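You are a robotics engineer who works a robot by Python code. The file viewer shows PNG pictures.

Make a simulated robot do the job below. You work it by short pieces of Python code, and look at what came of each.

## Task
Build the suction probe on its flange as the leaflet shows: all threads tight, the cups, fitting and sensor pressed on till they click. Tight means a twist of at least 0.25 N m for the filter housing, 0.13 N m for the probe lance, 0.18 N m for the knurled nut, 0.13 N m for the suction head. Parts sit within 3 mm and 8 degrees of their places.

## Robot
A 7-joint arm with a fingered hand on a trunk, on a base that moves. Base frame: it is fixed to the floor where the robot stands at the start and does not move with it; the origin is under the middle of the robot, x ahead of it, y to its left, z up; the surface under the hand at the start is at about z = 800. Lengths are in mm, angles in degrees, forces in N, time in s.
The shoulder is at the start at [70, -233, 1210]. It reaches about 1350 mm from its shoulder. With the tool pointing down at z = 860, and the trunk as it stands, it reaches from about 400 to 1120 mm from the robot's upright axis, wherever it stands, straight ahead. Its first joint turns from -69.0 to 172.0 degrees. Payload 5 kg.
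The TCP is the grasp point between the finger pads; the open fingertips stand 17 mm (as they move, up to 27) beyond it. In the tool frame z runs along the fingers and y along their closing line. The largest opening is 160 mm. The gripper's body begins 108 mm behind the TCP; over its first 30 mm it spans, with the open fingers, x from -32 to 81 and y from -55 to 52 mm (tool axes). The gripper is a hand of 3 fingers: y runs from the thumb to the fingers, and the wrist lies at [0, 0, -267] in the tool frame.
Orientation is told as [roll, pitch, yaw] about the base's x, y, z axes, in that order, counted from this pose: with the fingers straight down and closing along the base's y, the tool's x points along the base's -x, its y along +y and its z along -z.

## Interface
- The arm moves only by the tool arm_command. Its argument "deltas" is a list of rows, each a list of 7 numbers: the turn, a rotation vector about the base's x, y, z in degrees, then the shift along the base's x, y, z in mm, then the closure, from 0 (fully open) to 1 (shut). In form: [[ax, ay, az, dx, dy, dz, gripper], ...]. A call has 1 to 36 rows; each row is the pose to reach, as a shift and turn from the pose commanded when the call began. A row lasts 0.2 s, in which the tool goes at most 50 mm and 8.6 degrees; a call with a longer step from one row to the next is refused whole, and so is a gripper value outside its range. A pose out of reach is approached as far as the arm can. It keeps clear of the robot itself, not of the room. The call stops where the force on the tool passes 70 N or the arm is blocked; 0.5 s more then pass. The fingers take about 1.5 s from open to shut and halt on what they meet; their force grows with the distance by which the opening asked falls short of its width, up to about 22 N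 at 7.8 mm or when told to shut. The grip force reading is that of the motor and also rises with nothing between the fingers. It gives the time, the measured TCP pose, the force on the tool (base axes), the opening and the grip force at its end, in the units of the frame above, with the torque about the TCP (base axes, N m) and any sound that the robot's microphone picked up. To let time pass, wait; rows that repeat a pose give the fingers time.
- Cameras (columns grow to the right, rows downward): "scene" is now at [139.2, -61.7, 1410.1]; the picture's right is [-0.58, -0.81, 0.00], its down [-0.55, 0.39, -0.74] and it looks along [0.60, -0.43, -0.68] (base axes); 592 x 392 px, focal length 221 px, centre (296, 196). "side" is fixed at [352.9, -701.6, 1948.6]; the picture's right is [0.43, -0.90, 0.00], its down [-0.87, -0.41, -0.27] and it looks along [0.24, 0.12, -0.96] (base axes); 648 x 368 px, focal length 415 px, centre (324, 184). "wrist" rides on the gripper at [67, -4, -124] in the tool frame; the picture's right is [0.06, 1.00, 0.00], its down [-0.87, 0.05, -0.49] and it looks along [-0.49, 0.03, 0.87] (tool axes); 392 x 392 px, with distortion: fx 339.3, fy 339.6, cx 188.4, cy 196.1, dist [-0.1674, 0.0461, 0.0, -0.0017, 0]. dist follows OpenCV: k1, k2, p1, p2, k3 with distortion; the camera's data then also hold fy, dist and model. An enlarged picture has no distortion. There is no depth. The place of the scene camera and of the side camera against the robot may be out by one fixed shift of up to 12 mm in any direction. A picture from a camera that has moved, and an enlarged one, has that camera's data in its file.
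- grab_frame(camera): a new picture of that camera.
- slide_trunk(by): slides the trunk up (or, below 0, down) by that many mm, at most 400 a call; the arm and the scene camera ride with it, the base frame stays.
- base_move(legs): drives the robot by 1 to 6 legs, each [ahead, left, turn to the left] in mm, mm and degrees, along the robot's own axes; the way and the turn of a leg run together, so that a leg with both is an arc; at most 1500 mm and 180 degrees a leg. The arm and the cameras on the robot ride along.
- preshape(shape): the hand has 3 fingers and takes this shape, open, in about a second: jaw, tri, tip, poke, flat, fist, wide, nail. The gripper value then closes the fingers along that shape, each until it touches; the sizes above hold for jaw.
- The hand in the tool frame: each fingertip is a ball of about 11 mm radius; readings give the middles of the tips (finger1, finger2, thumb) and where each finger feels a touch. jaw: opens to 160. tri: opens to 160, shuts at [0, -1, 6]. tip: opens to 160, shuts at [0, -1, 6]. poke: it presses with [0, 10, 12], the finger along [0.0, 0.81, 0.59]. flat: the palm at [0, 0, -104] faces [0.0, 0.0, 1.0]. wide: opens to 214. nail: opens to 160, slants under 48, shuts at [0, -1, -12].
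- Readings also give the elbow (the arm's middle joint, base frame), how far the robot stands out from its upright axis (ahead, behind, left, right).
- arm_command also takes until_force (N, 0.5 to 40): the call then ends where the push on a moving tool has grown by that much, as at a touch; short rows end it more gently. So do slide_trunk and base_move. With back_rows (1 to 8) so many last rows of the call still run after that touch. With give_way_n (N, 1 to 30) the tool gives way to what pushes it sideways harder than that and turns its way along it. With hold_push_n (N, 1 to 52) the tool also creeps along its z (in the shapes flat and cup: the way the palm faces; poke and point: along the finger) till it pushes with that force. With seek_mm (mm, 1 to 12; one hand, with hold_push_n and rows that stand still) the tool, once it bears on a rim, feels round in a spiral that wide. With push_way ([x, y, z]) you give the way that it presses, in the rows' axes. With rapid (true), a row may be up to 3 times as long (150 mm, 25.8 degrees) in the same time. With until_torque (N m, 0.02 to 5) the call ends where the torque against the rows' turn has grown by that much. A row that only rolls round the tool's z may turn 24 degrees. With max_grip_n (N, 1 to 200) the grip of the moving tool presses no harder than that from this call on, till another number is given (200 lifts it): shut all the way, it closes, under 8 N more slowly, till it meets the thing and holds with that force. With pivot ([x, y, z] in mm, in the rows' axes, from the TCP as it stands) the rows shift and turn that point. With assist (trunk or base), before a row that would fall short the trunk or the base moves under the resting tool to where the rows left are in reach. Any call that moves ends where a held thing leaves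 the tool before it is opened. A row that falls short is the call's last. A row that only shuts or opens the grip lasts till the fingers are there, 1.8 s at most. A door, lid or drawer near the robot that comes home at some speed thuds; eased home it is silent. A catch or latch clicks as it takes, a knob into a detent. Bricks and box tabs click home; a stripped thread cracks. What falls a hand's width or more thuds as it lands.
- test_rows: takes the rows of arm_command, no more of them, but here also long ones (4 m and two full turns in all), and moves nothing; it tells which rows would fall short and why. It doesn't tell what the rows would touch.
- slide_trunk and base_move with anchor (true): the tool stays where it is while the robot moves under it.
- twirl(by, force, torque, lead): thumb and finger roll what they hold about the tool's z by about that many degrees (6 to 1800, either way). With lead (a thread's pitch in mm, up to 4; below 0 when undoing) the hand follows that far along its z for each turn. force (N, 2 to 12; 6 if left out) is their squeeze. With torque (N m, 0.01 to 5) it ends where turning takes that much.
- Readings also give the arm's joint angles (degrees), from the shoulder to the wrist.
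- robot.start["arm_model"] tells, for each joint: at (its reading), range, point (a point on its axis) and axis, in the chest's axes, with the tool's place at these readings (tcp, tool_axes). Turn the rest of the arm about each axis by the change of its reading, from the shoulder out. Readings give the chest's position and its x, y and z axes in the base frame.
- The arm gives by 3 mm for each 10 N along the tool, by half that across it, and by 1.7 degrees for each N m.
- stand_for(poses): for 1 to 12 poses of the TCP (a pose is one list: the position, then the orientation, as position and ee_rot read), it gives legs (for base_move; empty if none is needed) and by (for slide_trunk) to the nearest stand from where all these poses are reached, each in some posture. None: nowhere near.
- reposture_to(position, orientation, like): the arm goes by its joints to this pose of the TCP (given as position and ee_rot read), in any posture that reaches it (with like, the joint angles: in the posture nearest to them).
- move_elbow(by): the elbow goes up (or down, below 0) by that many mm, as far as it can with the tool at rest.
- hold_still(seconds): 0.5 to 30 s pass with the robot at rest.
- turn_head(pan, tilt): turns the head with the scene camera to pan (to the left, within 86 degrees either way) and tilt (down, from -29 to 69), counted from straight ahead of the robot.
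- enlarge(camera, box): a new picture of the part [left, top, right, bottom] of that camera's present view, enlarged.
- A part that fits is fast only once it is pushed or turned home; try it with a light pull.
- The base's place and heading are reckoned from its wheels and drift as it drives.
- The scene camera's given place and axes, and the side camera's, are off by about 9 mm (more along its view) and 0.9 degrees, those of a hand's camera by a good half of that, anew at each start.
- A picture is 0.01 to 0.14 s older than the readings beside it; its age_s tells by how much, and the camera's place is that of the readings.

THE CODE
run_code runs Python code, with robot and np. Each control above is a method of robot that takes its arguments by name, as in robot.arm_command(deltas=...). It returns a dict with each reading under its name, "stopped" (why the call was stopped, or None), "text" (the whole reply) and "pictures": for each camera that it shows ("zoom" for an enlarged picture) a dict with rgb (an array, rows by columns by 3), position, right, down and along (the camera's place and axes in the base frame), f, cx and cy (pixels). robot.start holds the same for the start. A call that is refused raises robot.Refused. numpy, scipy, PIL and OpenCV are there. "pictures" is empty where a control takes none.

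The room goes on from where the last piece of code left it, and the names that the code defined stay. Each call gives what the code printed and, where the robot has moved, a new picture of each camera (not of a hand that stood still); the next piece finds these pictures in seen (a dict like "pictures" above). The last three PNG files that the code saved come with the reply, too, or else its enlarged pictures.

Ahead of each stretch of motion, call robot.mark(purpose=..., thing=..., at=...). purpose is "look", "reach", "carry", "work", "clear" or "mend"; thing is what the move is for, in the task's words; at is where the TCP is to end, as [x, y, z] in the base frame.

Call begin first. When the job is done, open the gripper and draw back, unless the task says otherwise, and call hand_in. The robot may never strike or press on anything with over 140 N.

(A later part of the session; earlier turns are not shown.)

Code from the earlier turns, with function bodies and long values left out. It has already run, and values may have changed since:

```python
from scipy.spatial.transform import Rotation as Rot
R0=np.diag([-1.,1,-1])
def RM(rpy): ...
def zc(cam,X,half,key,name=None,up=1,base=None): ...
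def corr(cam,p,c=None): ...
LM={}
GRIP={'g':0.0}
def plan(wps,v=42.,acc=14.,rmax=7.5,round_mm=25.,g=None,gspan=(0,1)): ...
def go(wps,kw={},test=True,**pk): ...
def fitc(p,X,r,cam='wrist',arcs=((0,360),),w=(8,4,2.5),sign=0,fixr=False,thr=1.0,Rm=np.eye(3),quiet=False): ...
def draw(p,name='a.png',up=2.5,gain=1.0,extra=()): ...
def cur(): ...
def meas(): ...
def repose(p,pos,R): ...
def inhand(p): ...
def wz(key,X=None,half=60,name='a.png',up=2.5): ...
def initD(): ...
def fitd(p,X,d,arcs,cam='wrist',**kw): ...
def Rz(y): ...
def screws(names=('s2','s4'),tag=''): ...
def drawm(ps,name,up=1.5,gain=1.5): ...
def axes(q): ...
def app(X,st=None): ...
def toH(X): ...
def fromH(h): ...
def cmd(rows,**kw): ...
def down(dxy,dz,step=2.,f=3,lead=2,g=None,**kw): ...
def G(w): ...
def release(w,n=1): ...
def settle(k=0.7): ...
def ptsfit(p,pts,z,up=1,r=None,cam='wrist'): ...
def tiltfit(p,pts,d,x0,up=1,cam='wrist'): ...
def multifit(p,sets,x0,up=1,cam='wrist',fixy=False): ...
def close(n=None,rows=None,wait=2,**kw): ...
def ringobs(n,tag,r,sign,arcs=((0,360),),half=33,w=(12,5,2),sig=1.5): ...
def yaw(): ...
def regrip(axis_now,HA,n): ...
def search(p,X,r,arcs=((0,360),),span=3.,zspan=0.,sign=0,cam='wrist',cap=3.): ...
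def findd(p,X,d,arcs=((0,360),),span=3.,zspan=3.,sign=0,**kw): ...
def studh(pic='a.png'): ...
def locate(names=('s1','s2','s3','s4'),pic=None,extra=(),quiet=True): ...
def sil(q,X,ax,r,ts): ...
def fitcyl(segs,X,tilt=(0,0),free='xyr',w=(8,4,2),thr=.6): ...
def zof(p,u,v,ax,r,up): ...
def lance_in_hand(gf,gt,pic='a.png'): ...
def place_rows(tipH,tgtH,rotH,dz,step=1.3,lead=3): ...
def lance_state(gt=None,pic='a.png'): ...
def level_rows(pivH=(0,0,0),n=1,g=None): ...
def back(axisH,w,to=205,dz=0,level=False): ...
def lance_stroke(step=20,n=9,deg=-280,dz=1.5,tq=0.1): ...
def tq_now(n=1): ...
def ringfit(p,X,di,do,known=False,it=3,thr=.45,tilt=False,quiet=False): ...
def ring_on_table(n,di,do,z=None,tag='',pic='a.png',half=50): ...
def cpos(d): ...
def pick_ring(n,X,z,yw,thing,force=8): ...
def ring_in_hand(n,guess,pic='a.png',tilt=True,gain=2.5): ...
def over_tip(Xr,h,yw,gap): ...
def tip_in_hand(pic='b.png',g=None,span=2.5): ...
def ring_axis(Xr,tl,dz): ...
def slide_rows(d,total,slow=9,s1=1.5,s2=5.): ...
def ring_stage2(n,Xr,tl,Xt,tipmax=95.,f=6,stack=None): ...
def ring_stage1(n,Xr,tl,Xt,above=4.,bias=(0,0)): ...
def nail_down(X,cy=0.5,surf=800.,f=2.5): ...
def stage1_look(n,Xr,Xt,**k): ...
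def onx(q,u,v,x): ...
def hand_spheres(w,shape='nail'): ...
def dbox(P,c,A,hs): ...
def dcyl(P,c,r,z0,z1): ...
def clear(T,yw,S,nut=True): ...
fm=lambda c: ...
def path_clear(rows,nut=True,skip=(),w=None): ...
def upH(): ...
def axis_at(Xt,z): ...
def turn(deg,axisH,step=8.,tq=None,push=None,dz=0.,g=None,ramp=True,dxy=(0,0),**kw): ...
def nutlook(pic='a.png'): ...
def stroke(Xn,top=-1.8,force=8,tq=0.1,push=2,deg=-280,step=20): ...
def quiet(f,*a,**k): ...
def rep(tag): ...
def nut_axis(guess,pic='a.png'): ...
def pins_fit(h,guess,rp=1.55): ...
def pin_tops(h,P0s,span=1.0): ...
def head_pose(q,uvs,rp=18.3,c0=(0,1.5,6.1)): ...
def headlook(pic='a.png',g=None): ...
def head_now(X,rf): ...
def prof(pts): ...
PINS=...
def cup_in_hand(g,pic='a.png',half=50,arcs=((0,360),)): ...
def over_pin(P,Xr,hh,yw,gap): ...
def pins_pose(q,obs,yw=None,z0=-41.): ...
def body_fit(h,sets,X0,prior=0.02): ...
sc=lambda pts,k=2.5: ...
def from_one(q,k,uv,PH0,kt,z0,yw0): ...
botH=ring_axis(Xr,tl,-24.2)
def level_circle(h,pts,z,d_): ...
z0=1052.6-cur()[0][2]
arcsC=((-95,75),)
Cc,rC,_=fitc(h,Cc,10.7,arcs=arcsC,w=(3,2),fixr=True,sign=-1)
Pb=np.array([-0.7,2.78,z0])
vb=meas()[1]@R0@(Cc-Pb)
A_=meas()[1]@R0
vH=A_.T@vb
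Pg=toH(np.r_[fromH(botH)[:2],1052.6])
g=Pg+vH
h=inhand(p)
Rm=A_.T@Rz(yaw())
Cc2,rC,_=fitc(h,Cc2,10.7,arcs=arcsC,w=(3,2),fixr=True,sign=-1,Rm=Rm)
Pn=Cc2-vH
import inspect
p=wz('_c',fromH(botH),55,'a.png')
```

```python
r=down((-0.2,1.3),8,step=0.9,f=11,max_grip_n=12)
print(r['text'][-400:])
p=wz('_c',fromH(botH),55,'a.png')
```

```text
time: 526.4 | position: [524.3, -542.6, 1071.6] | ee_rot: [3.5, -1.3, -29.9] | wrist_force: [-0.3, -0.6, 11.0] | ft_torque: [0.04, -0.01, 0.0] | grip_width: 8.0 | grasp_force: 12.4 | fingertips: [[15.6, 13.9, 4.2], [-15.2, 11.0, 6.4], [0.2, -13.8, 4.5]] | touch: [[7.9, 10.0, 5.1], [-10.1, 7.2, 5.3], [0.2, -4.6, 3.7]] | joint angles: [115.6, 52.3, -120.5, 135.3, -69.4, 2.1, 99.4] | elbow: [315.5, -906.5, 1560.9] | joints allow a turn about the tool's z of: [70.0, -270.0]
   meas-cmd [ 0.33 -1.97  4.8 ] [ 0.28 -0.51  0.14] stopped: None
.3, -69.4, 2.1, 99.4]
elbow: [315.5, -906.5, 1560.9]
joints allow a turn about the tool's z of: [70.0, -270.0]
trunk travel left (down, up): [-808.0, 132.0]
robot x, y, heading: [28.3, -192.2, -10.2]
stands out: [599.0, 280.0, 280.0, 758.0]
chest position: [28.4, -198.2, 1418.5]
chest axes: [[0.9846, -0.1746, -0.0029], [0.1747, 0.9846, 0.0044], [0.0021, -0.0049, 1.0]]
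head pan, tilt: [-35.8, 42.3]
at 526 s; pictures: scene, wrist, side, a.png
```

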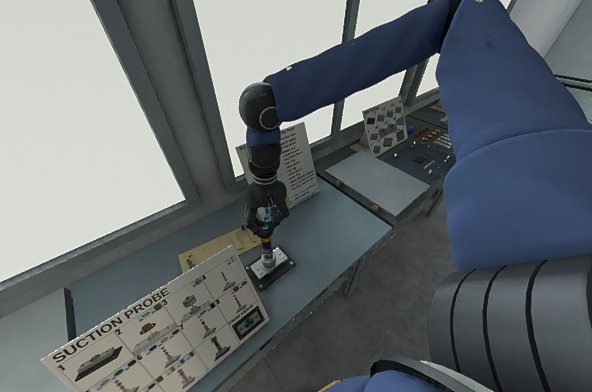

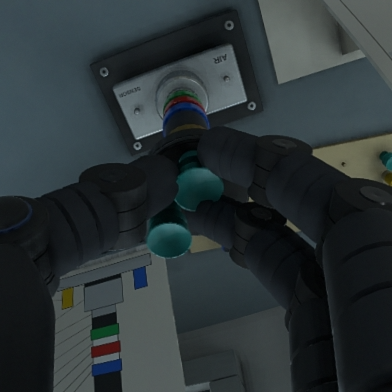

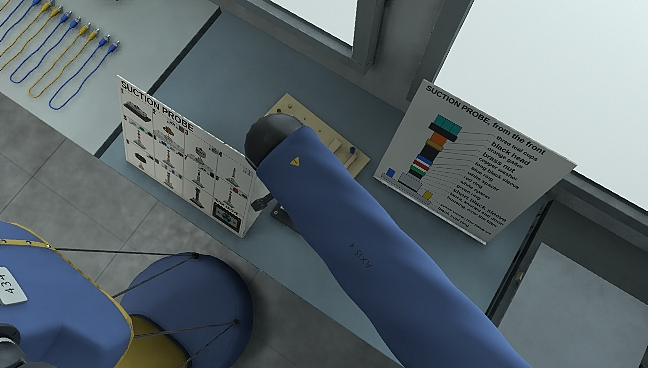

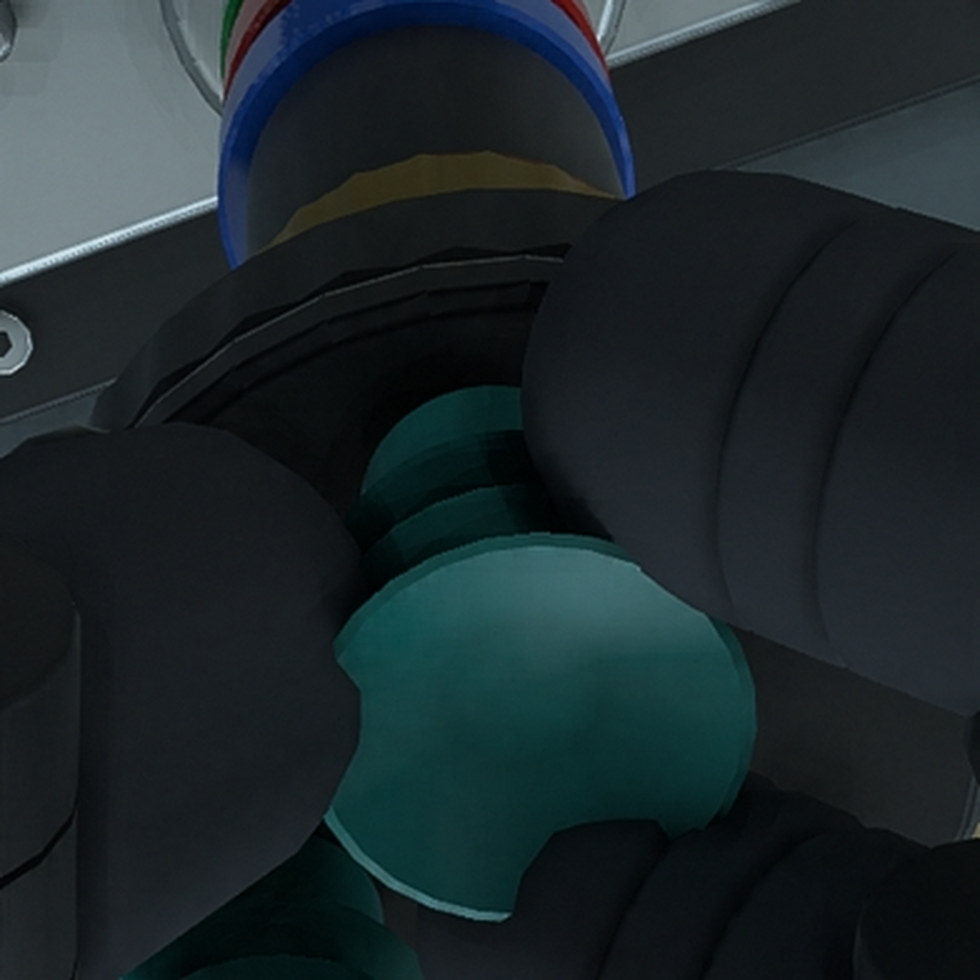

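```python
r=down((0,0),3.5,step=0.7,f=6)
print([l for l in r['text'].split('\n') if 'hear' in l])
p=wz('_c',fromH(botH),55,'a.png')
```

```text
time: 527.6 | position: [523.8, -540.6, 1067.6] | ee_rot: [3.5, -1.3, -29.9] | wrist_force: [-1.6, -2.5, 11.9] | ft_torque: [-0.01, -0.02, -0.01] | grip_width: 8.1 | grasp_force: 11.7 | fingertips: [[15.6, 13.9, 4.2], [-14.8, 10.6, 6.4], [0.2, -13.8, 4.5]] | touch: [[8.1, 10.4, 5.0], [-10.1, 7.2, 5.8], [0.2, -4.9, 4.8]] | joint angles: [115.2, 52.3, -120.5, 135.3, -69.3, 1.6, 99.4] | elbow: [317.9, -910.8, 1560.9] | joints allow a turn about the tool's z of: [70.0, -270.0] | heard: snap
   meas-cmd [-0.17  0.03 -0.5 ] [ 0.28 -0.51  0.14] stopped: None
['heard: snap']
at 528 s; pictures: scene, wrist, side, a.png
```

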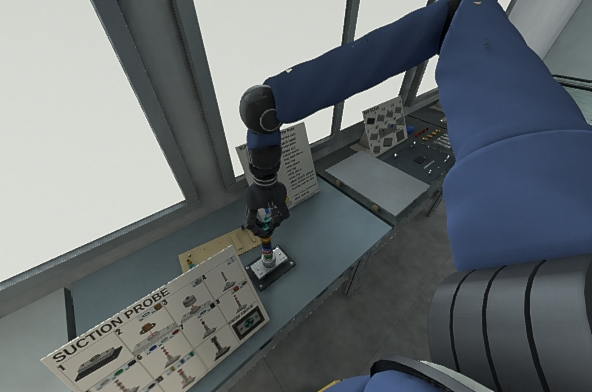

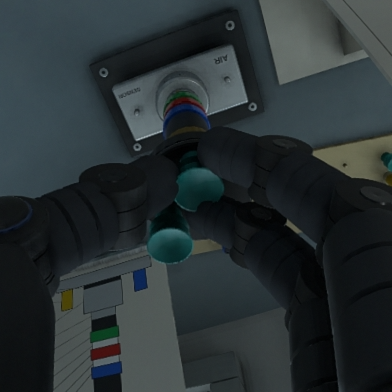

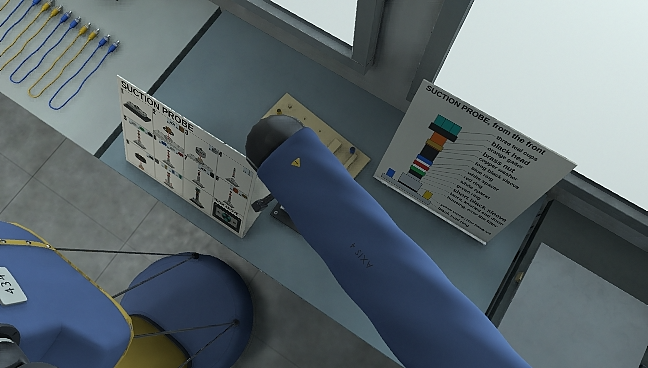

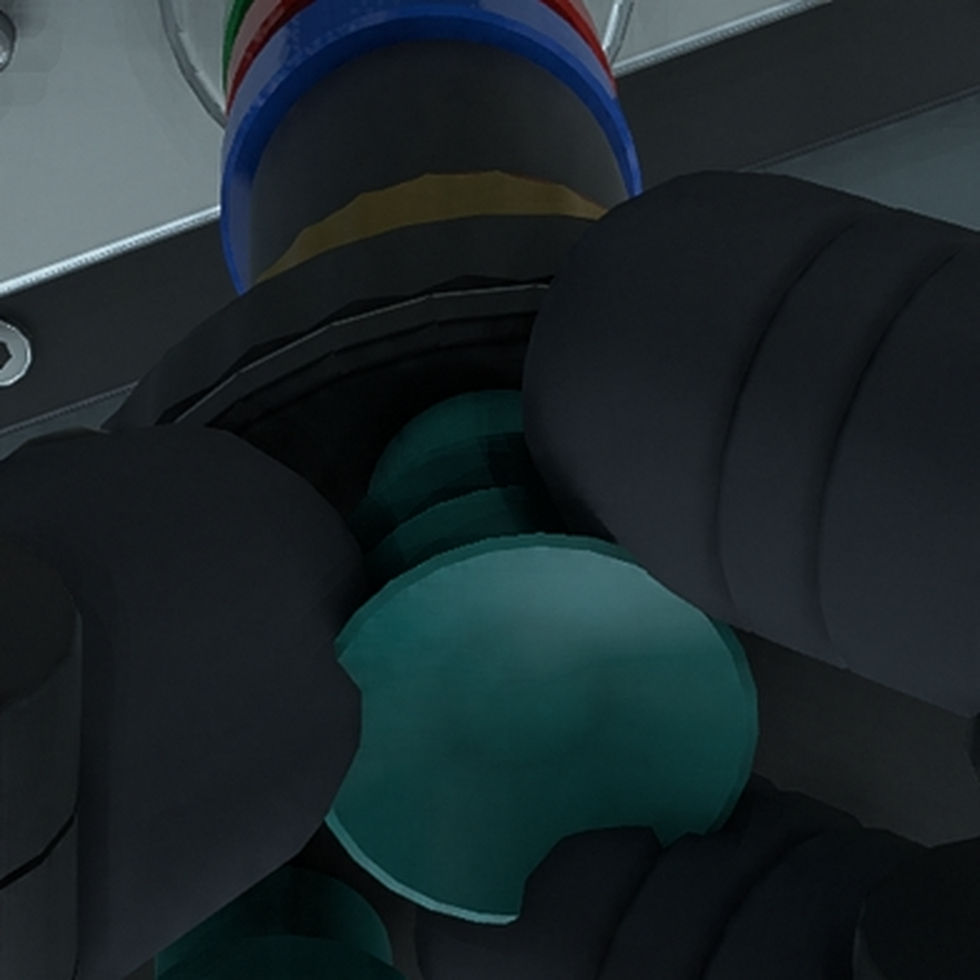

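```python
rows=[[0,0,0,0.3*min(1,k/2),-0.6*min(1,k/2),z,1.0] for k,z in enumerate([1.5,3,4.5,5.7,6.6,6.6,6.6],1)]
r=cmd(rows)
```

```text
time: 529.1 | position: [524.6, -542.7, 1069.6] | ee_rot: [3.3, -1.1, -29.8] | wrist_force: [-1.2, -0.8, -5.4] | mean force: [-1.33, -0.18, -4.85] | ft_torque: [-0.02, 0.04, 0.02] | grip_width: 7.4 | grasp_force: 12.2 | fingertips: [[14.7, 14.0, 6.1], [-15.9, 11.3, 6.0], [0.2, -13.8, 4.5]] | touch: [[8.0, 10.1, 5.6], [-9.2, 6.7, 5.4], [-0.4, -4.6, 4.4]] | joint angles: [115.3, 52.3, -120.3, 135.3, -69.6, 2.0, 99.4] | elbow: [315.4, -908.3, 1559.4] | joints allow a turn about the tool's z of: [70.0, -270.0]
   meas-cmd [ 0.33 -1.47 -5.1 ] [ 0.21 -0.24  0.23] stopped: None
at 529 s; pictures: scene, wrist, side
```

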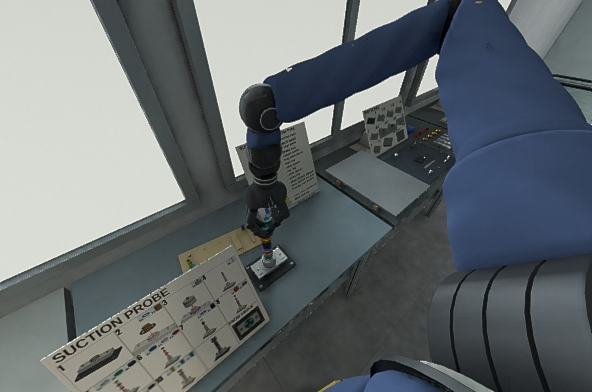

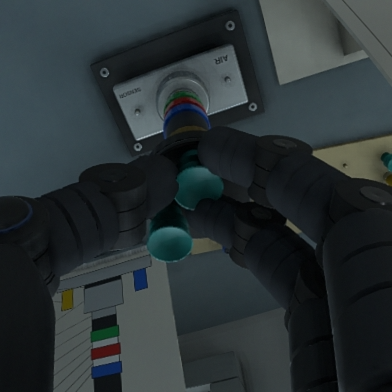

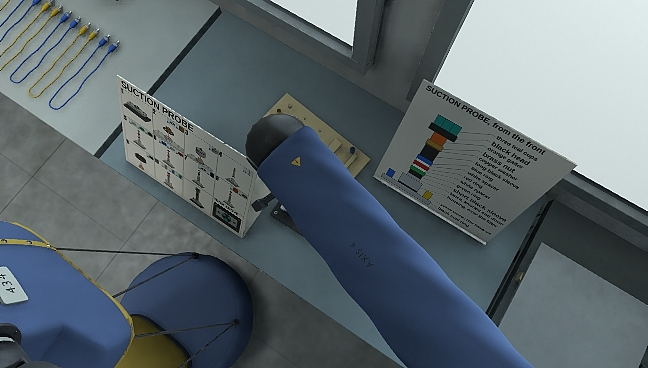

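```python
robot.mark(purpose='clear',thing='second cup',at=[524,-541,1104])
r=cmd([[0,0,0,0,0,-1.5,1.0]]+[[0,0,0,0,0,-1.5,G(30)]]*1,max_grip_n=8)
r=cmd([[0,0,0,0,0,z,G(30)] for z in (5,14,25,32)],until_force=6)
p=wz('_c',np.array([544,-544.5,1055]),70,'a.png')
print(LM)
```

```text
time: 531.1 | position: [523.9, -541.6, 1068.4] | ee_rot: [3.4, -1.1, -29.7] | wrist_force: [-1.5, -0.5, 1.8] | ft_torque: [0.02, -0.01, -0.04] | grip_width: 28.9 | grasp_force: 0.1 | fingertips: [[14.3, 25.3, 6.4], [-15.5, 25.4, 5.9], [-0.2, -27.1, 5.0]] | touch: [-, [-21.7, 24.3, 17.1], -] | joint angles: [115.2, 52.4, -120.3, 135.3, -69.5, 1.8, 99.3] | elbow: [314.9, -916.0, 1557.7] | joints allow a turn about the tool's z of: [70.0, -270.0]
   meas-cmd [-0.37 -0.37  0.3 ] [ 0.3  -0.29  0.33] stopped: None
time: 532.7 | position: [525.3, -540.1, 1099.1] | ee_rot: [3.4, -1.1, -29.7] | wrist_force: [0.6, -1.0, 0.6] | ft_torque: [0.01, 0.0, -0.02] | grip_width: 28.6 | grasp_force: 0.1 | fingertips: [[14.9, 24.8, 6.9], [-15.2, 26.6, 7.2], [-0.2, -27.1, 5.0]] | joint angles: [117.9, 52.5, -119.2, 135.8, -70.7, 5.1, 100.0] | elbow: [307.6, -911.9, 1576.6] | joints allow a turn about the tool's z of: [70.0, -270.0]
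   meas-cmd [ 1.03  1.13 -1.  ] [ 0.3  -0.29  0.33] stopped: None
{'air': array([ 549.7 , -495.34,  844.74]), 'blue': array([ 565.88, -780.76,  810.63]), 'bluefit': array([ 763.99, -581.72,  833.59]), 'boss': array([ 543.96, -544.48,  848.47]), 'cup1': array([ 743.68, -334.11,  832.67]), 'cup2': array([ 728.79, -391.96,  832.68]), 'cup3': array([ 713.89, -450.12,  832.69]), 'filt': array([699.78,  -5.46, 822.72]), 'gaiter': array([ 683.9 , -210.15,  821.07]), 'green': array([903.01, -54.29, 810.67]), 'head': array([ 481.35, -944.58,  815.1 ]), 'housing': array([ 560.58, -694.27,  830.97]), 'lance': array([ 811.48, -351.12,  971.67]), 'leafBTL': array([ 868.61, -687.03, 1135.67]), 'leafBTR': array([  824.75, -1042.65,  1135.23]), 'leafTL': array([ 598.21,  -20.14, 1064.93]), 'leafTR': array([ 551.43, -434.16, 1061.25]), 'long': array([765.15, -96.31, 840.  ]), 'nut': array([ 424.69, -561.29,  811.54]), 'pin1': array([ 796.62, -409.23,  812.89]), 'pin2': array([ 781.73, -467.48,  812.68]), 'red': array([ 415.31, -674.61,  810.63]), 's1': array([ 599.07, -478.4 ,  811.44]), 's2': array([ 505.86, -467.45,  811.37]), 's3': array([ 582.22, -621.37,  811.45]), 's4': array([ 488.56, -610.13,  811.48]), 'seal': array([ 729.12, -522.86,  819.55]), 'sens': array([ 538.03, -593.89,  844.76]), 'short': array([ 819.51, -199.24,  813.76]), 'stud': array([ 559.88, -693.87,  842.66]), 'washer': array([ 761.57, -438.41,  810.99]), 'white1': array([ 446.65, -497.72,  806.5 ]), 'white2': array([ 387.18, -811.65,  806.5 ]), 'yellow': array([ 775.96, -335.51,  835.47]), 'studF': array([ 543.96, -544.48,  885.17]), 'tip': array([ 543.96, -544.48, 1037.37])}
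at 533 s; pictures: scene, wrist, side, a.png
```

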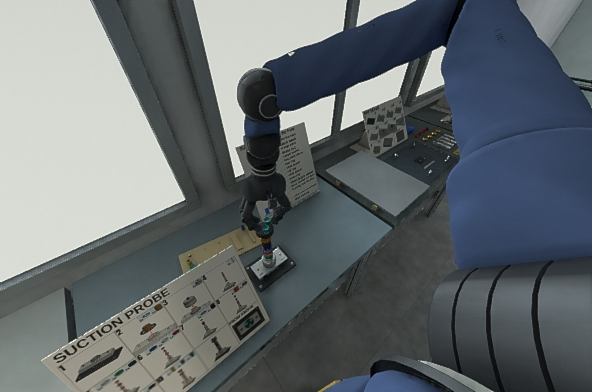

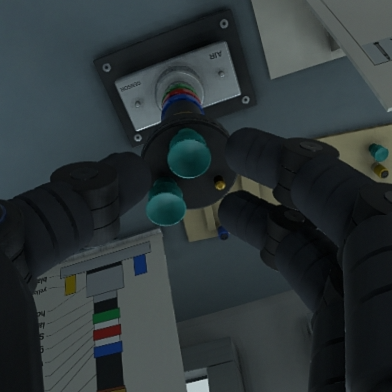

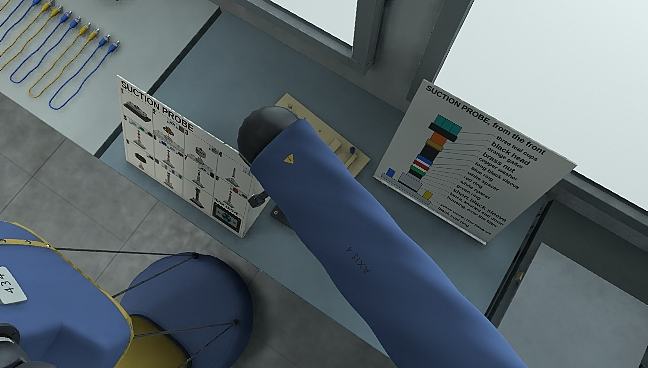

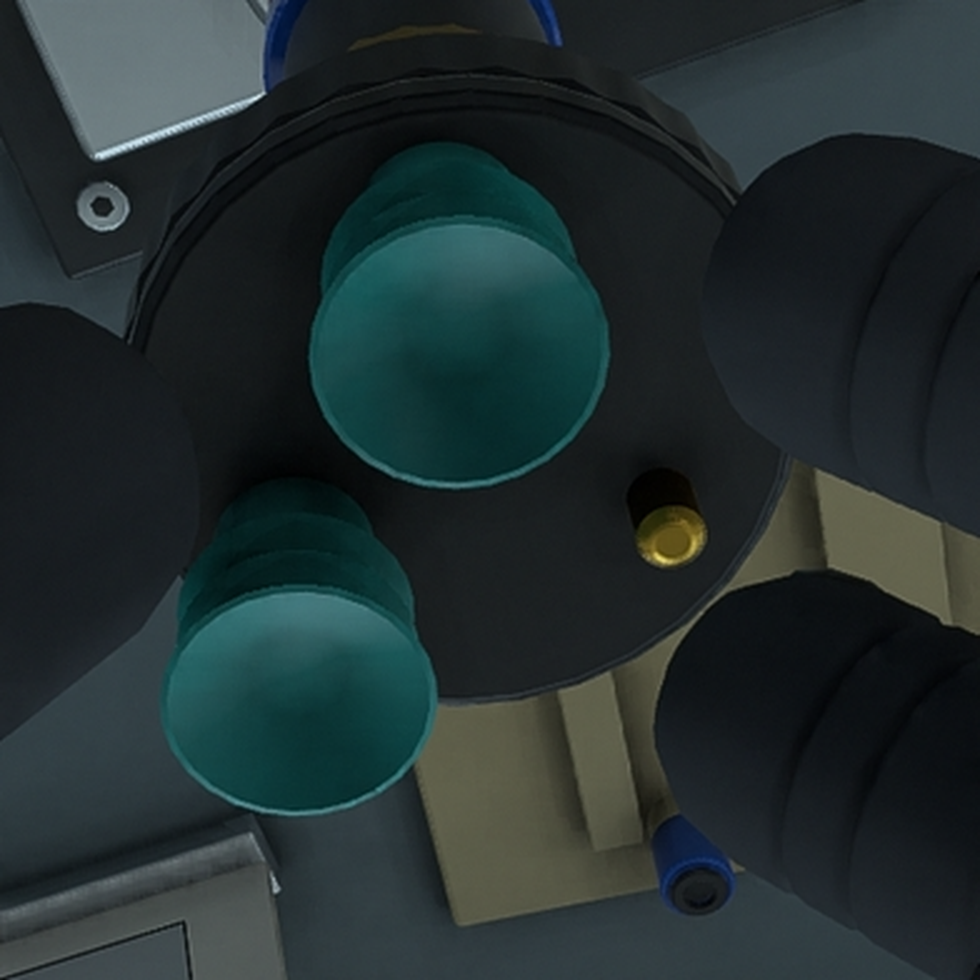

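```python
YW=17
off=np.array([-3.0,1.5,0])
T=LM['cup1']-Rz(YW)@off;T[2]=868
robot.mark(purpose='reach',thing='third cup',at=[T[0],T[1],835.3])
r=go([((610,-535,1118),-20),((685,-485,1065),-5),((725,-400,960),10),((T[0],T[1],895),YW),(T,YW)],g=G(28))
p=wz('_c',LM['cup1'],50,None)
X=findd(p,LM['cup1'],21.4);draw(p,'a.png',2,1.5)
print(X,toH(X))
```

```text
time: 535.7 | position: [746.9, -333.5, 866.9] | ee_rot: [0.6, 0.0, 17.5] | wrist_force: [-0.4, 0.2, -0.1] | ft_torque: [-0.02, -0.02, 0.01] | grip_width: 27.3 | grasp_force: 0.2 | fingertips: [[14.6, 25.4, 6.3], [-15.3, 24.9, 6.8], [0.4, -26.2, 4.3]] | joint angles: [96.3, 16.1, -123.4, 97.1, -57.6, 2.3, 52.3] | elbow: [568.4, -656.4, 1455.4] | joints allow a turn about the tool's z of: [130.0, -230.0]
   meas-cmd [-0.09  1.17 -1.1 ] [0.57 0.18 0.5 ] stopped: None
circle d=21.40 (21.40 at z=832.7) -> [ 744.3  -334.93  832.69]
[ 744.3  -334.93  832.69] [ -2.65   0.54 -35.31]
at 536 s; pictures: scene, wrist, side, a.png
```

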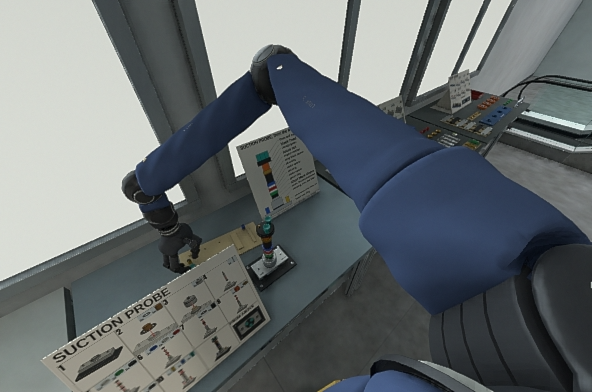

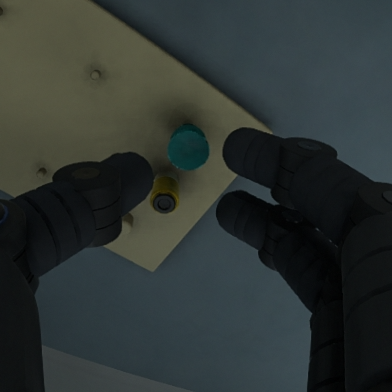

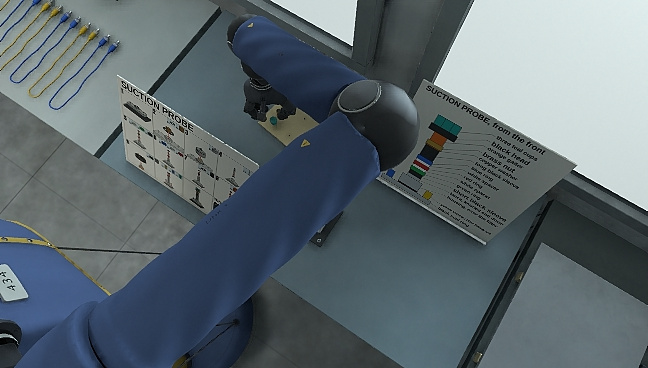

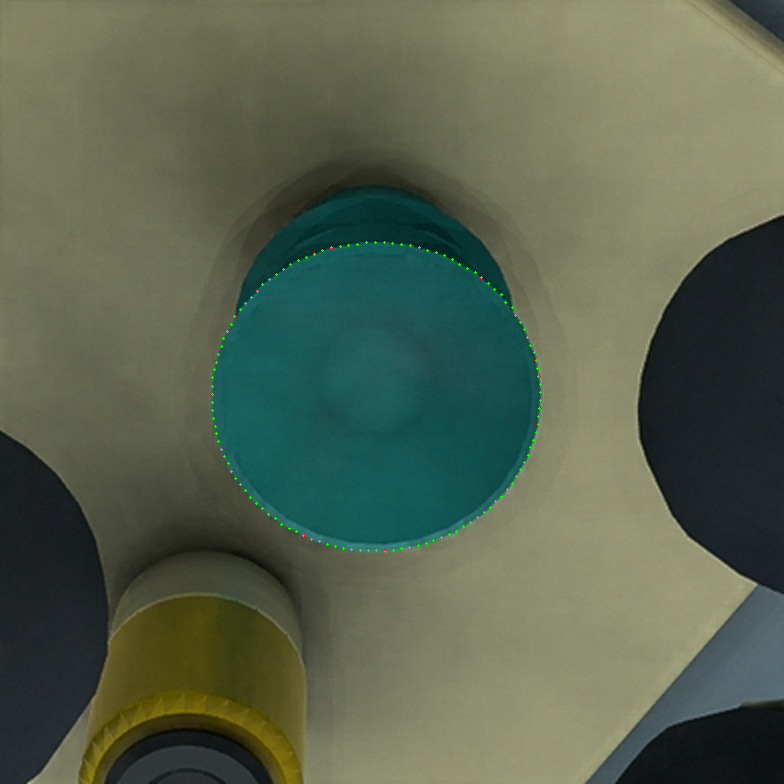

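```python
py=wz('yel1',LM['yellow']-[0,0,10],40,'b.png')
Xh=toH(X)
p0,R=cur()
T=p0+Rz(yaw())@np.array([Xh[0]+3.0,Xh[1]-1.6,0]);T[2]=835.3
r=go([(T,None)],v=14,acc=7,kw=dict(until_force=6))
Xc,h=cup_in_hand(np.array([-3,1.5,-2.4]))
print(Xc)
```

```text
time: 537.4 | position: [748.5, -334.6, 835.1] | ee_rot: [0.6, -0.1, 17.4] | wrist_force: [-0.4, -0.3, -1.1] | ft_torque: [-0.03, -0.01, 0.01] | grip_width: 27.3 | grasp_force: 0.1 | fingertips: [[14.6, 25.4, 6.3], [-15.3, 24.9, 6.8], [0.4, -26.2, 4.3]] | joint angles: [93.7, 15.7, -124.0, 95.0, -56.4, 0.8, 51.0] | elbow: [577.3, -649.9, 1427.1] | joints allow a turn about the tool's z of: [130.0, -230.0]
   meas-cmd [ 0.87  0.98 -0.2 ] [0.6  0.08 0.4 ] stopped: None
circle d=21.40 (21.34 at z=-2.4) -> [-3.39  2.05 -2.73]
[-3.39  2.05 -2.73]
at 537 s; pictures: scene, wrist, side, b.png, a.png
```

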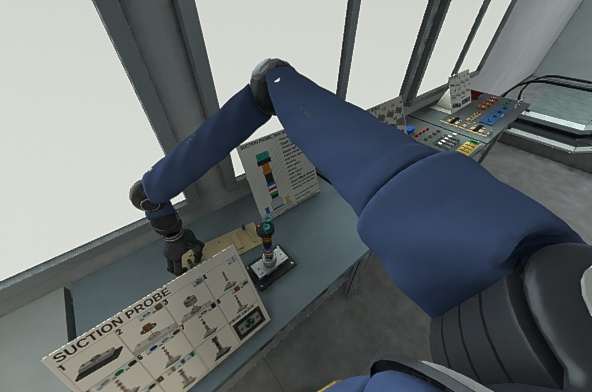

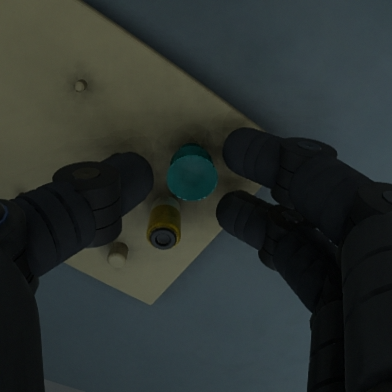

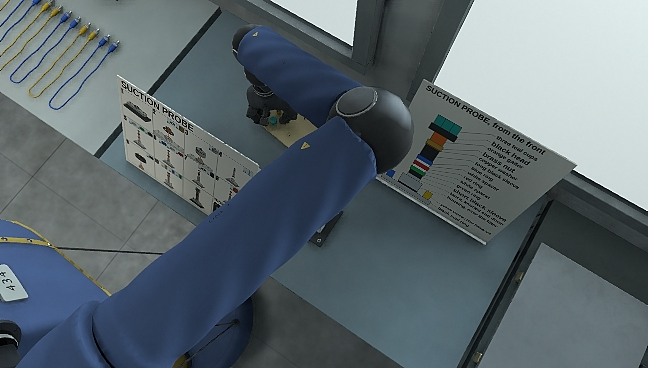

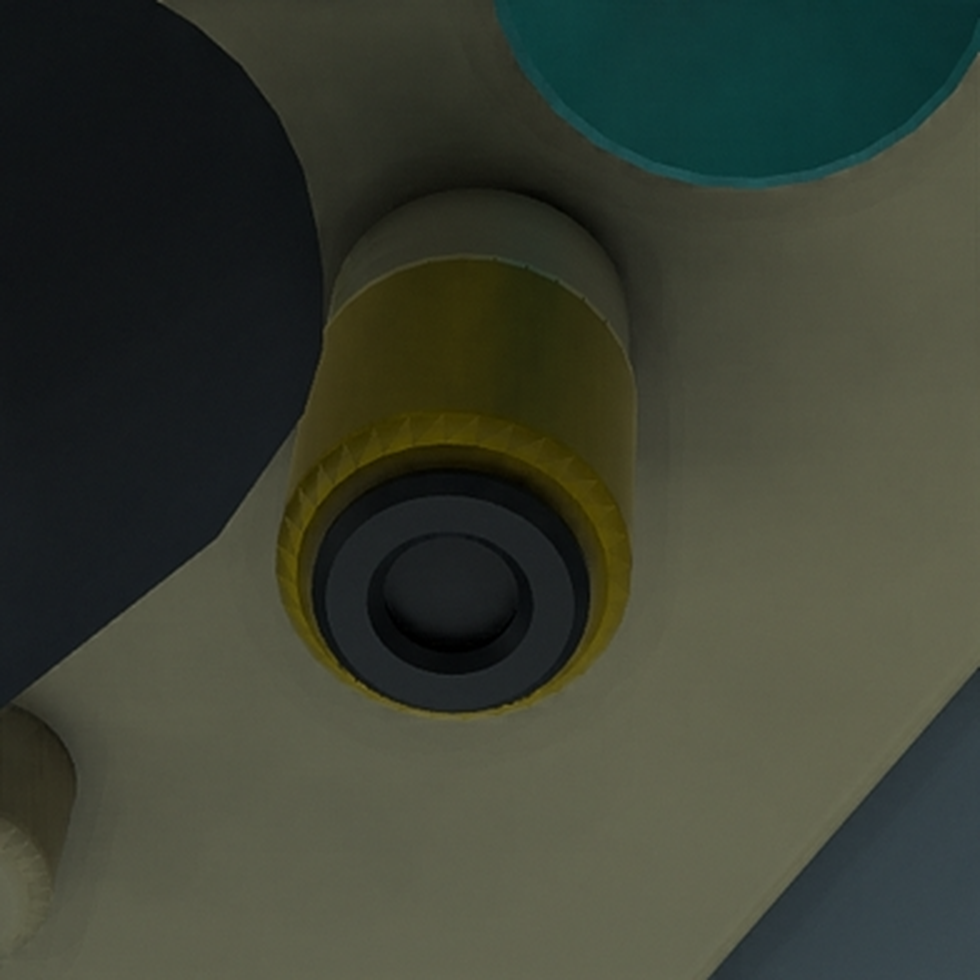

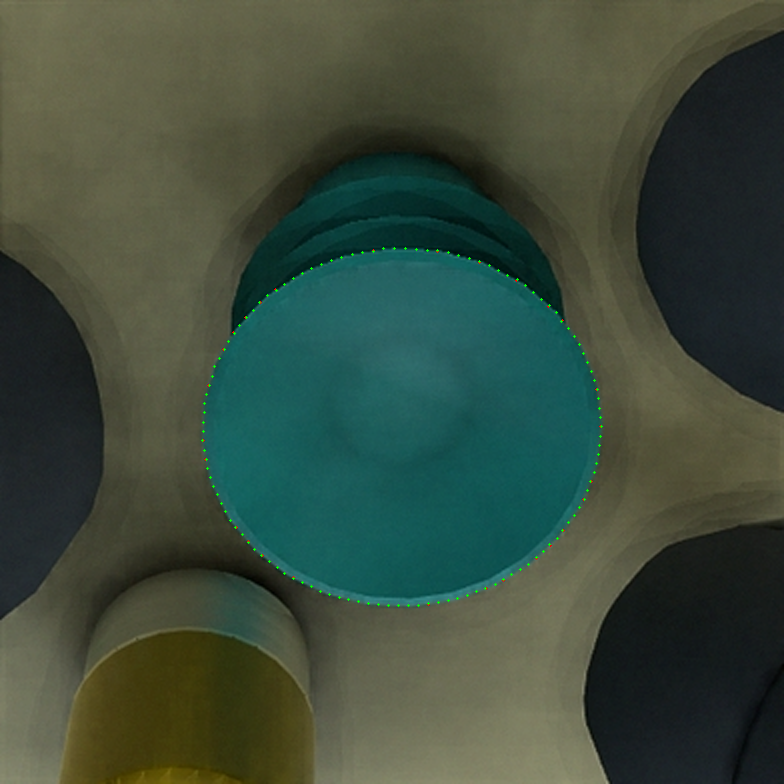

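```python
pyy=wz('yel2',LM['yellow']-[0,0,10],40,None)
d=Rz(yaw())@np.array([-1.0,0.2,0])
r=close(8,[[0,0,0,d[0],d[1],0,GRIP['g']]],wait=3)
Xc,h=cup_in_hand(np.array([-2.4,1.8,-2.6]),arcs=((0,40),(150,260),(300,360)))
print(Xc)
```

```text
time: 539.2 | position: [747.2, -335.6, 834.8] | ee_rot: [0.6, -0.1, 17.4] | wrist_force: [0.3, 0.4, 0.4] | mean force: [-0.07, -0.25, -0.01] | ft_torque: [0.02, 0.01, -0.04] | grip_width: 8.0 | grasp_force: 6.2 | fingertips: [[14.8, 17.3, 7.0], [-14.6, 12.0, 6.3], [-0.2, -16.2, 4.7]] | touch: [[9.7, 9.8, 5.7], [-7.4, 9.4, 6.2], [1.2, -7.2, 4.4]] | joint angles: [93.7, 15.9, -124.0, 95.3, -56.4, 0.7, 51.0] | elbow: [569.9, -652.0, 1436.4] | joints allow a turn about the tool's z of: [130.0, -230.0]
   meas-cmd [ 0.58  0.08 -0.5 ] [0.6  0.08 0.4 ] stopped: None
circle d=21.40 (21.61 at z=-4.6) -> [-2.09  3.78 -3.35]
[-2.09  3.78 -3.35]
at 539 s; pictures: scene, wrist, side, a.png
```

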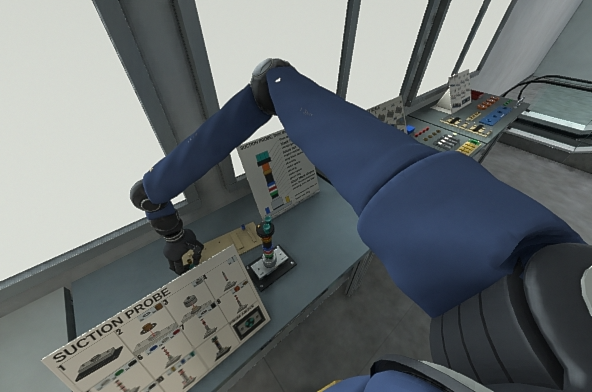

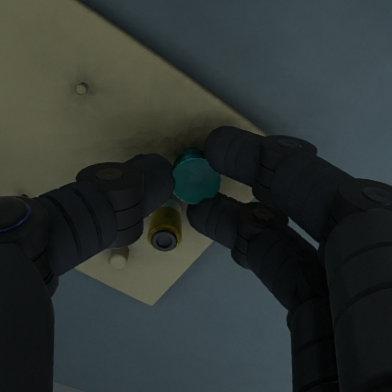

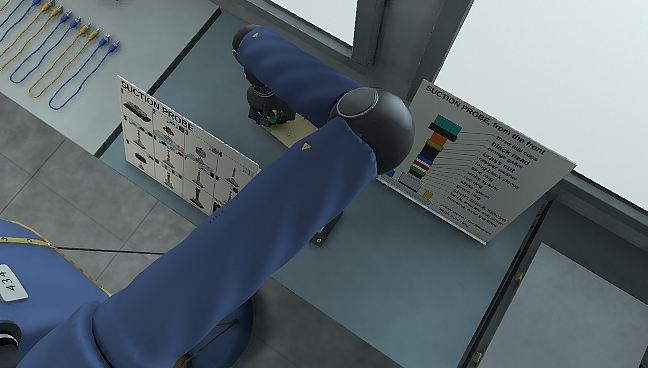

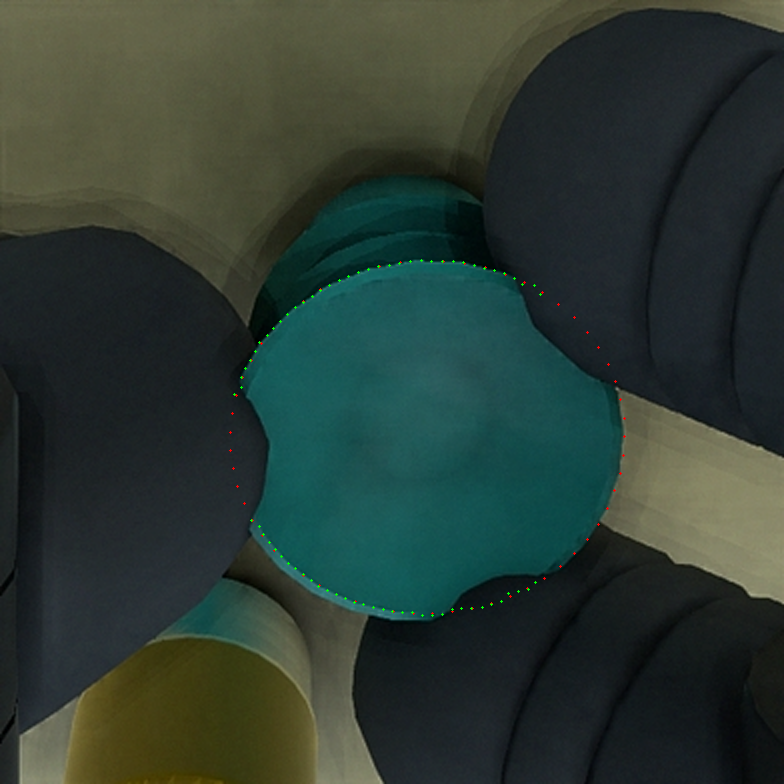

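```python
robot.mark(purpose='carry',thing='third cup',at=[560,-535.5,1070])
r=cmd([[0,0,0,0,0,z,1.0] for z in (2,6,11,16)],until_force=6)
p=wz('_cup',fromH(np.array([-2,3.5,-9.])),50,'a.png');h=inhand(p)
```

```text
time: 540.7 | position: [746.1, -336.6, 850.4] | ee_rot: [0.5, -0.1, 17.4] | wrist_force: [0.2, 0.3, 0.4] | ft_torque: [-0.01, 0.02, 0.01] | grip_width: 6.8 | grasp_force: 8.6 | fingertips: [[14.8, 17.3, 7.0], [-14.6, 12.0, 6.3], [-0.5, -15.0, 4.8]] | touch: [[8.4, 10.4, 6.4], [-7.1, 8.8, 6.4], [2.0, -6.3, 5.4]] | joint angles: [95.6, 16.0, -124.2, 96.6, -56.6, 1.7, 52.0] | elbow: [569.8, -651.2, 1447.0] | joints allow a turn about the tool's z of: [130.0, -230.0]
   meas-cmd [-0.52 -0.92 -0.9 ] [0.51 0.05 0.4 ] stopped: None
at 541 s; pictures: scene, wrist, side, a.png
```

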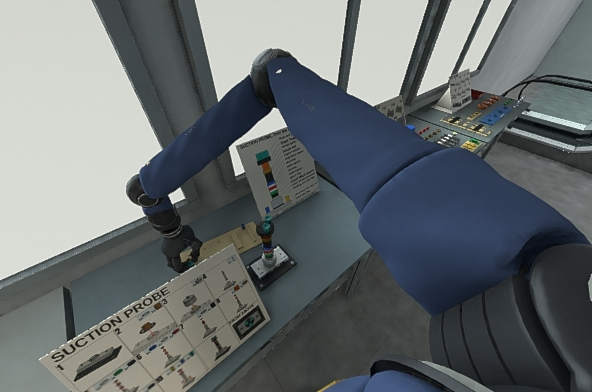

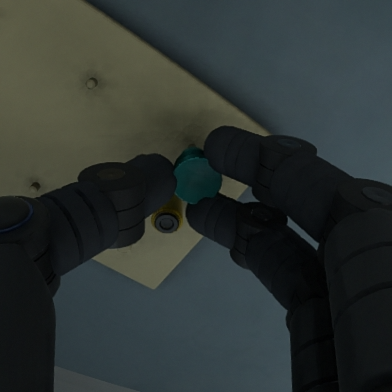

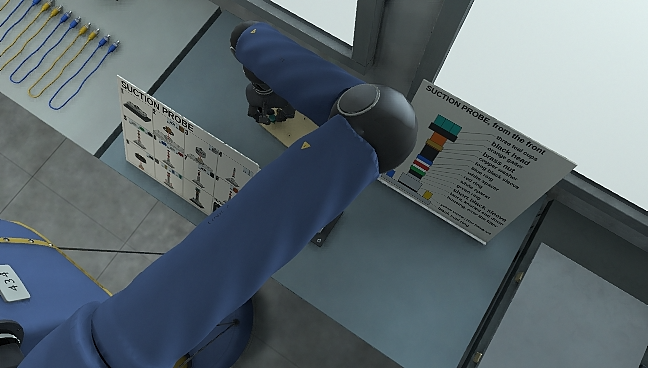

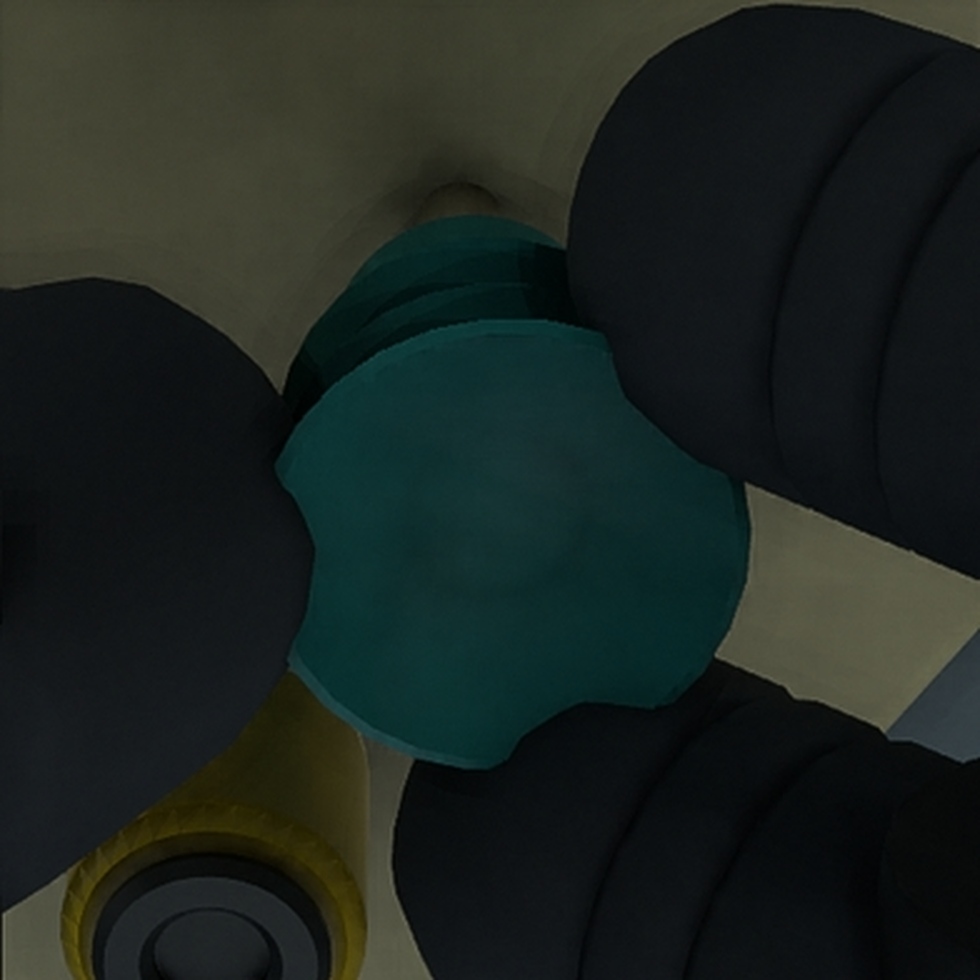

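```python
rim=sc([(300,420),(350,368),(420,332),(500,320),(580,329),(748,500),(749,560),(730,630),(700,680),(470,769),(400,756),(340,718),(295,668),(278,462)])
neck=sc([(352,276),(380,245),(420,222),(470,214),(520,223),(555,243)])
top,tl=body_fit(h,[(0,21.4,rim),(24.2,13.8,neck)],np.array([-2,3.5,-2.5]))
n=np.r_[np.radians(tl),1];n/=np.linalg.norm(n);botH=top-24.2*n;print(botH)
print(level_circle(h,neck,top[2]-24.2,13.8))
print(PINS)
```

```text
top [-2.56  4.05 -2.17] tilt deg [-2.26  2.94] res 0.14784149882969544
[ -1.61   2.81 -26.32]
(array([ -1.68,   2.88, -26.37]), np.float64(0.06038873940533129))
{'A': array([ 557.94, -532.67, 1052.6 ]), 'B': array([ 526.74, -538.28, 1052.6 ]), 'C': array([ 547.23, -562.49, 1052.6 ])}
at 541 s; pictures: none, as the robot has not moved
```

```python
RH=Rz(17)@Rot.from_rotvec(np.radians([2.2,2.2,0])).as_matrix()
rpy=Rot.from_matrix(RH).as_euler('xyz',degrees=True);print(rpy, np.abs(RM(rpy)-RH@R0).max())
T=PINS['A']+[0,0,14]-RH@botH;print(T)
r=go([((742,-345,900),None),((715,-440,975),17),((670,-500,1085),rpy),((T[0]+20,T[1],T[2]+32),rpy),((T[0],T[1],T[2]+16),rpy),(T,rpy)],round_mm=15)
p=wz('_c',PINS['A']+[0,0,8],55,'a.png');h=inhand(p)
```

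```text
[ 2.2   2.2  17.04] 2.220446049250313e-16
[ 561.56 -535.56 1092.71]
time: 543.7 | position: [560.8, -536.1, 1092.2] | ee_rot: [2.7, 1.9, 17.5] | wrist_force: [-0.2, 0.5, 0.7] | ft_torque: [-0.01, -0.02, -0.01] | grip_width: 6.3 | grasp_force: 8.0 | fingertips: [[14.5, 15.9, 6.7], [-14.6, 12.0, 6.3], [-0.5, -15.0, 4.8]] | touch: [[11.3, 11.0, 5.6], [-7.0, 8.5, 5.4], [1.8, -5.6, 4.6]] | joint angles: [119.8, 46.5, -123.2, 128.3, -68.7, 12.1, 50.2] | elbow: [346.4, -877.4, 1601.4] | joints allow a turn about the tool's z of: [120.0, -220.0]
   meas-cmd [-0.76 -0.54 -0.51] [ 0.57 -0.14  0.44] stopped: None
at 544 s; pictures: scene, wrist, side, a.png
```

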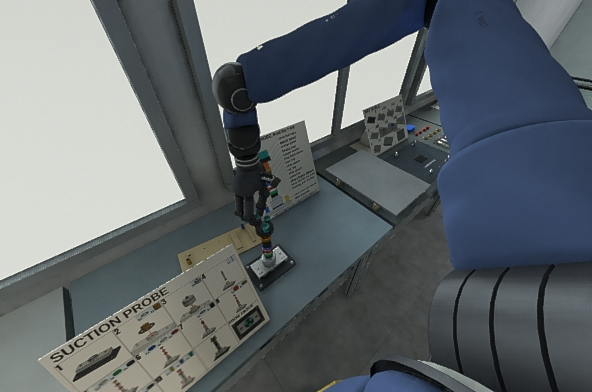

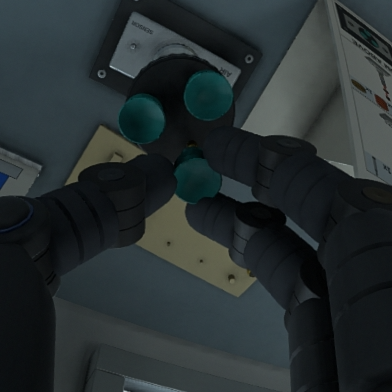

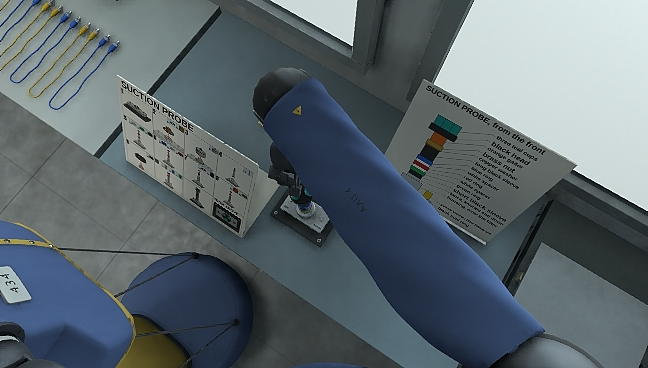

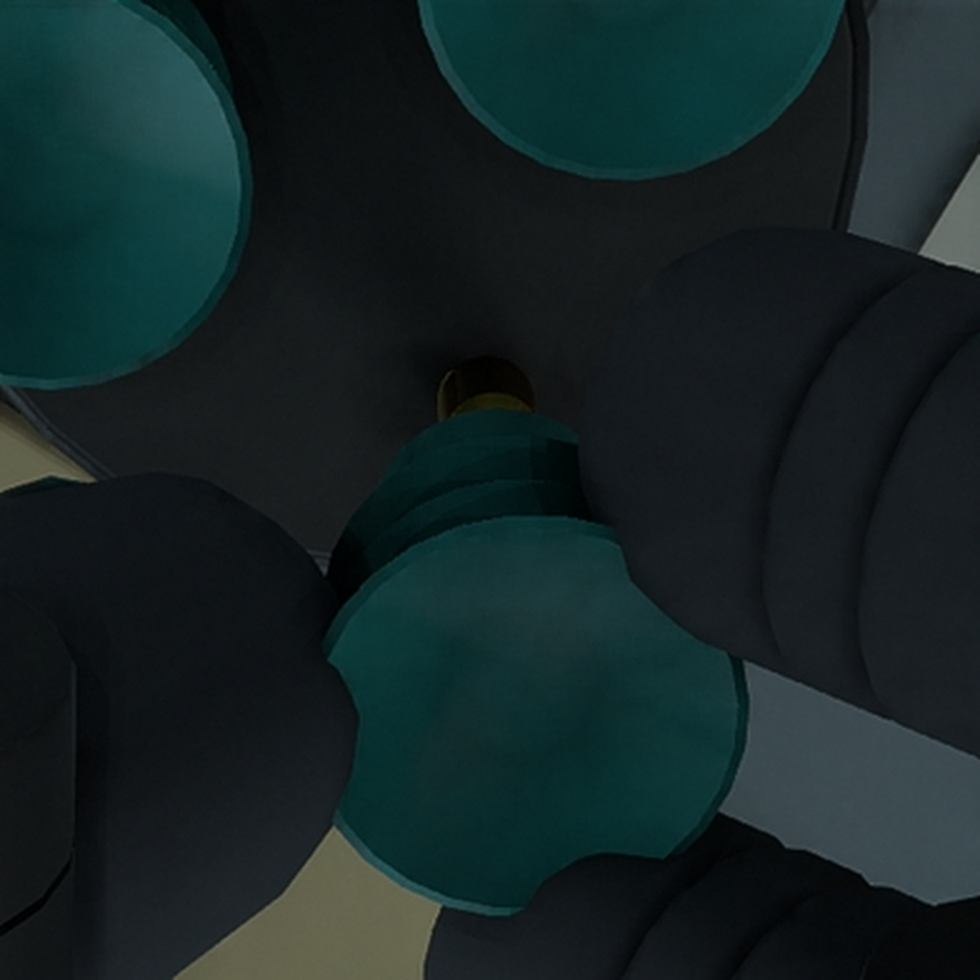

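```python
rim=sc([(335,620),(380,570),(450,531),(540,516),(600,525),(745,670),(748,720),(735,780),(700,835),(500,915),(430,903),(370,865),(338,826)])
neck=sc([(395,462),(420,433),(455,414),(500,408),(545,416),(575,431)])
top,tl=body_fit(h,[(0,21.4,rim),(24.2,13.8,neck)],np.array([-2,3.5,-2.5]))
n=np.r_[np.radians(tl),1];n/=np.linalg.norm(n);botH=top-24.2*n;print(botH,'up',np.degrees(upH()[:2]))
q=corr('wrist',h)
pinbase=sc([(438,400),(445,378),(465,361),(488,356),(512,363),(529,381)])
def toHm(X):
    p,R=meas();return R0@R.T@(np.array(X)-p)
print('expected',toHm(PINS['A']))
def A_from_cups(pic='b.png'):
    p=wz('_n',(PINS['B']+PINS['C'])/2+[0,0,16.7],75,None)
    pm,Rm_=meas();P=repose(p,pm,Rm_);out={}
    for k in 'BC':
        out[k]=findd(P,PINS[k]+[0,0,16.7],21.4,span=3,zspan=2)
    draw(P,pic,2,1.6)
    a=out['B']-out['C'];b=PINS['B']-PINS['C'];rot=np.degrees(np.arctan2(a[1],a[0])-np.arctan2(b[1],b[0]));print('rot',rot,'dist',np.linalg.norm(a),np.linalg.norm(b))
    A=(out['B']+out['C'])/2-[0,0,16.7]+(PINS['A']-(PINS['B']+PINS['C'])/2)
    return A,out
A,o=A_from_cups();print(A,toHm(A))
Ah=toHm(A)
print('pin base',level_circle(h,pinbase,Ah[2]-8,6.0))
pm,Rm_=meas();print('offset base',A-(pm+Rm_@R0@botH))
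```

```text
top [-2.11  4.07 -2.63] tilt deg [-0.44  2.6 ] res 0.16152732989491447
[ -1.92   2.97 -26.8 ] up [-1.83  2.82]
expected [ -0.38   2.26 -39.79]
circle d=21.40 (21.34 at z=1070.3) -> [ 525.74 -538.31 1069.9 ]
circle d=21.40 (21.41 at z=1069.3) -> [ 546.46 -562.14 1069.38]
rot 0.7555814518383367 dist 31.588528807772583 31.712487469996212
[ 557.05 -532.51 1052.94] [ -1.19   2.69 -39.49]
pin base (array([ -1.22,   2.62, -47.49]), np.float64(0.042709117335424374))
offset base [  0.2   0.4 -12.7]
at 544 s; pictures: b.png
```

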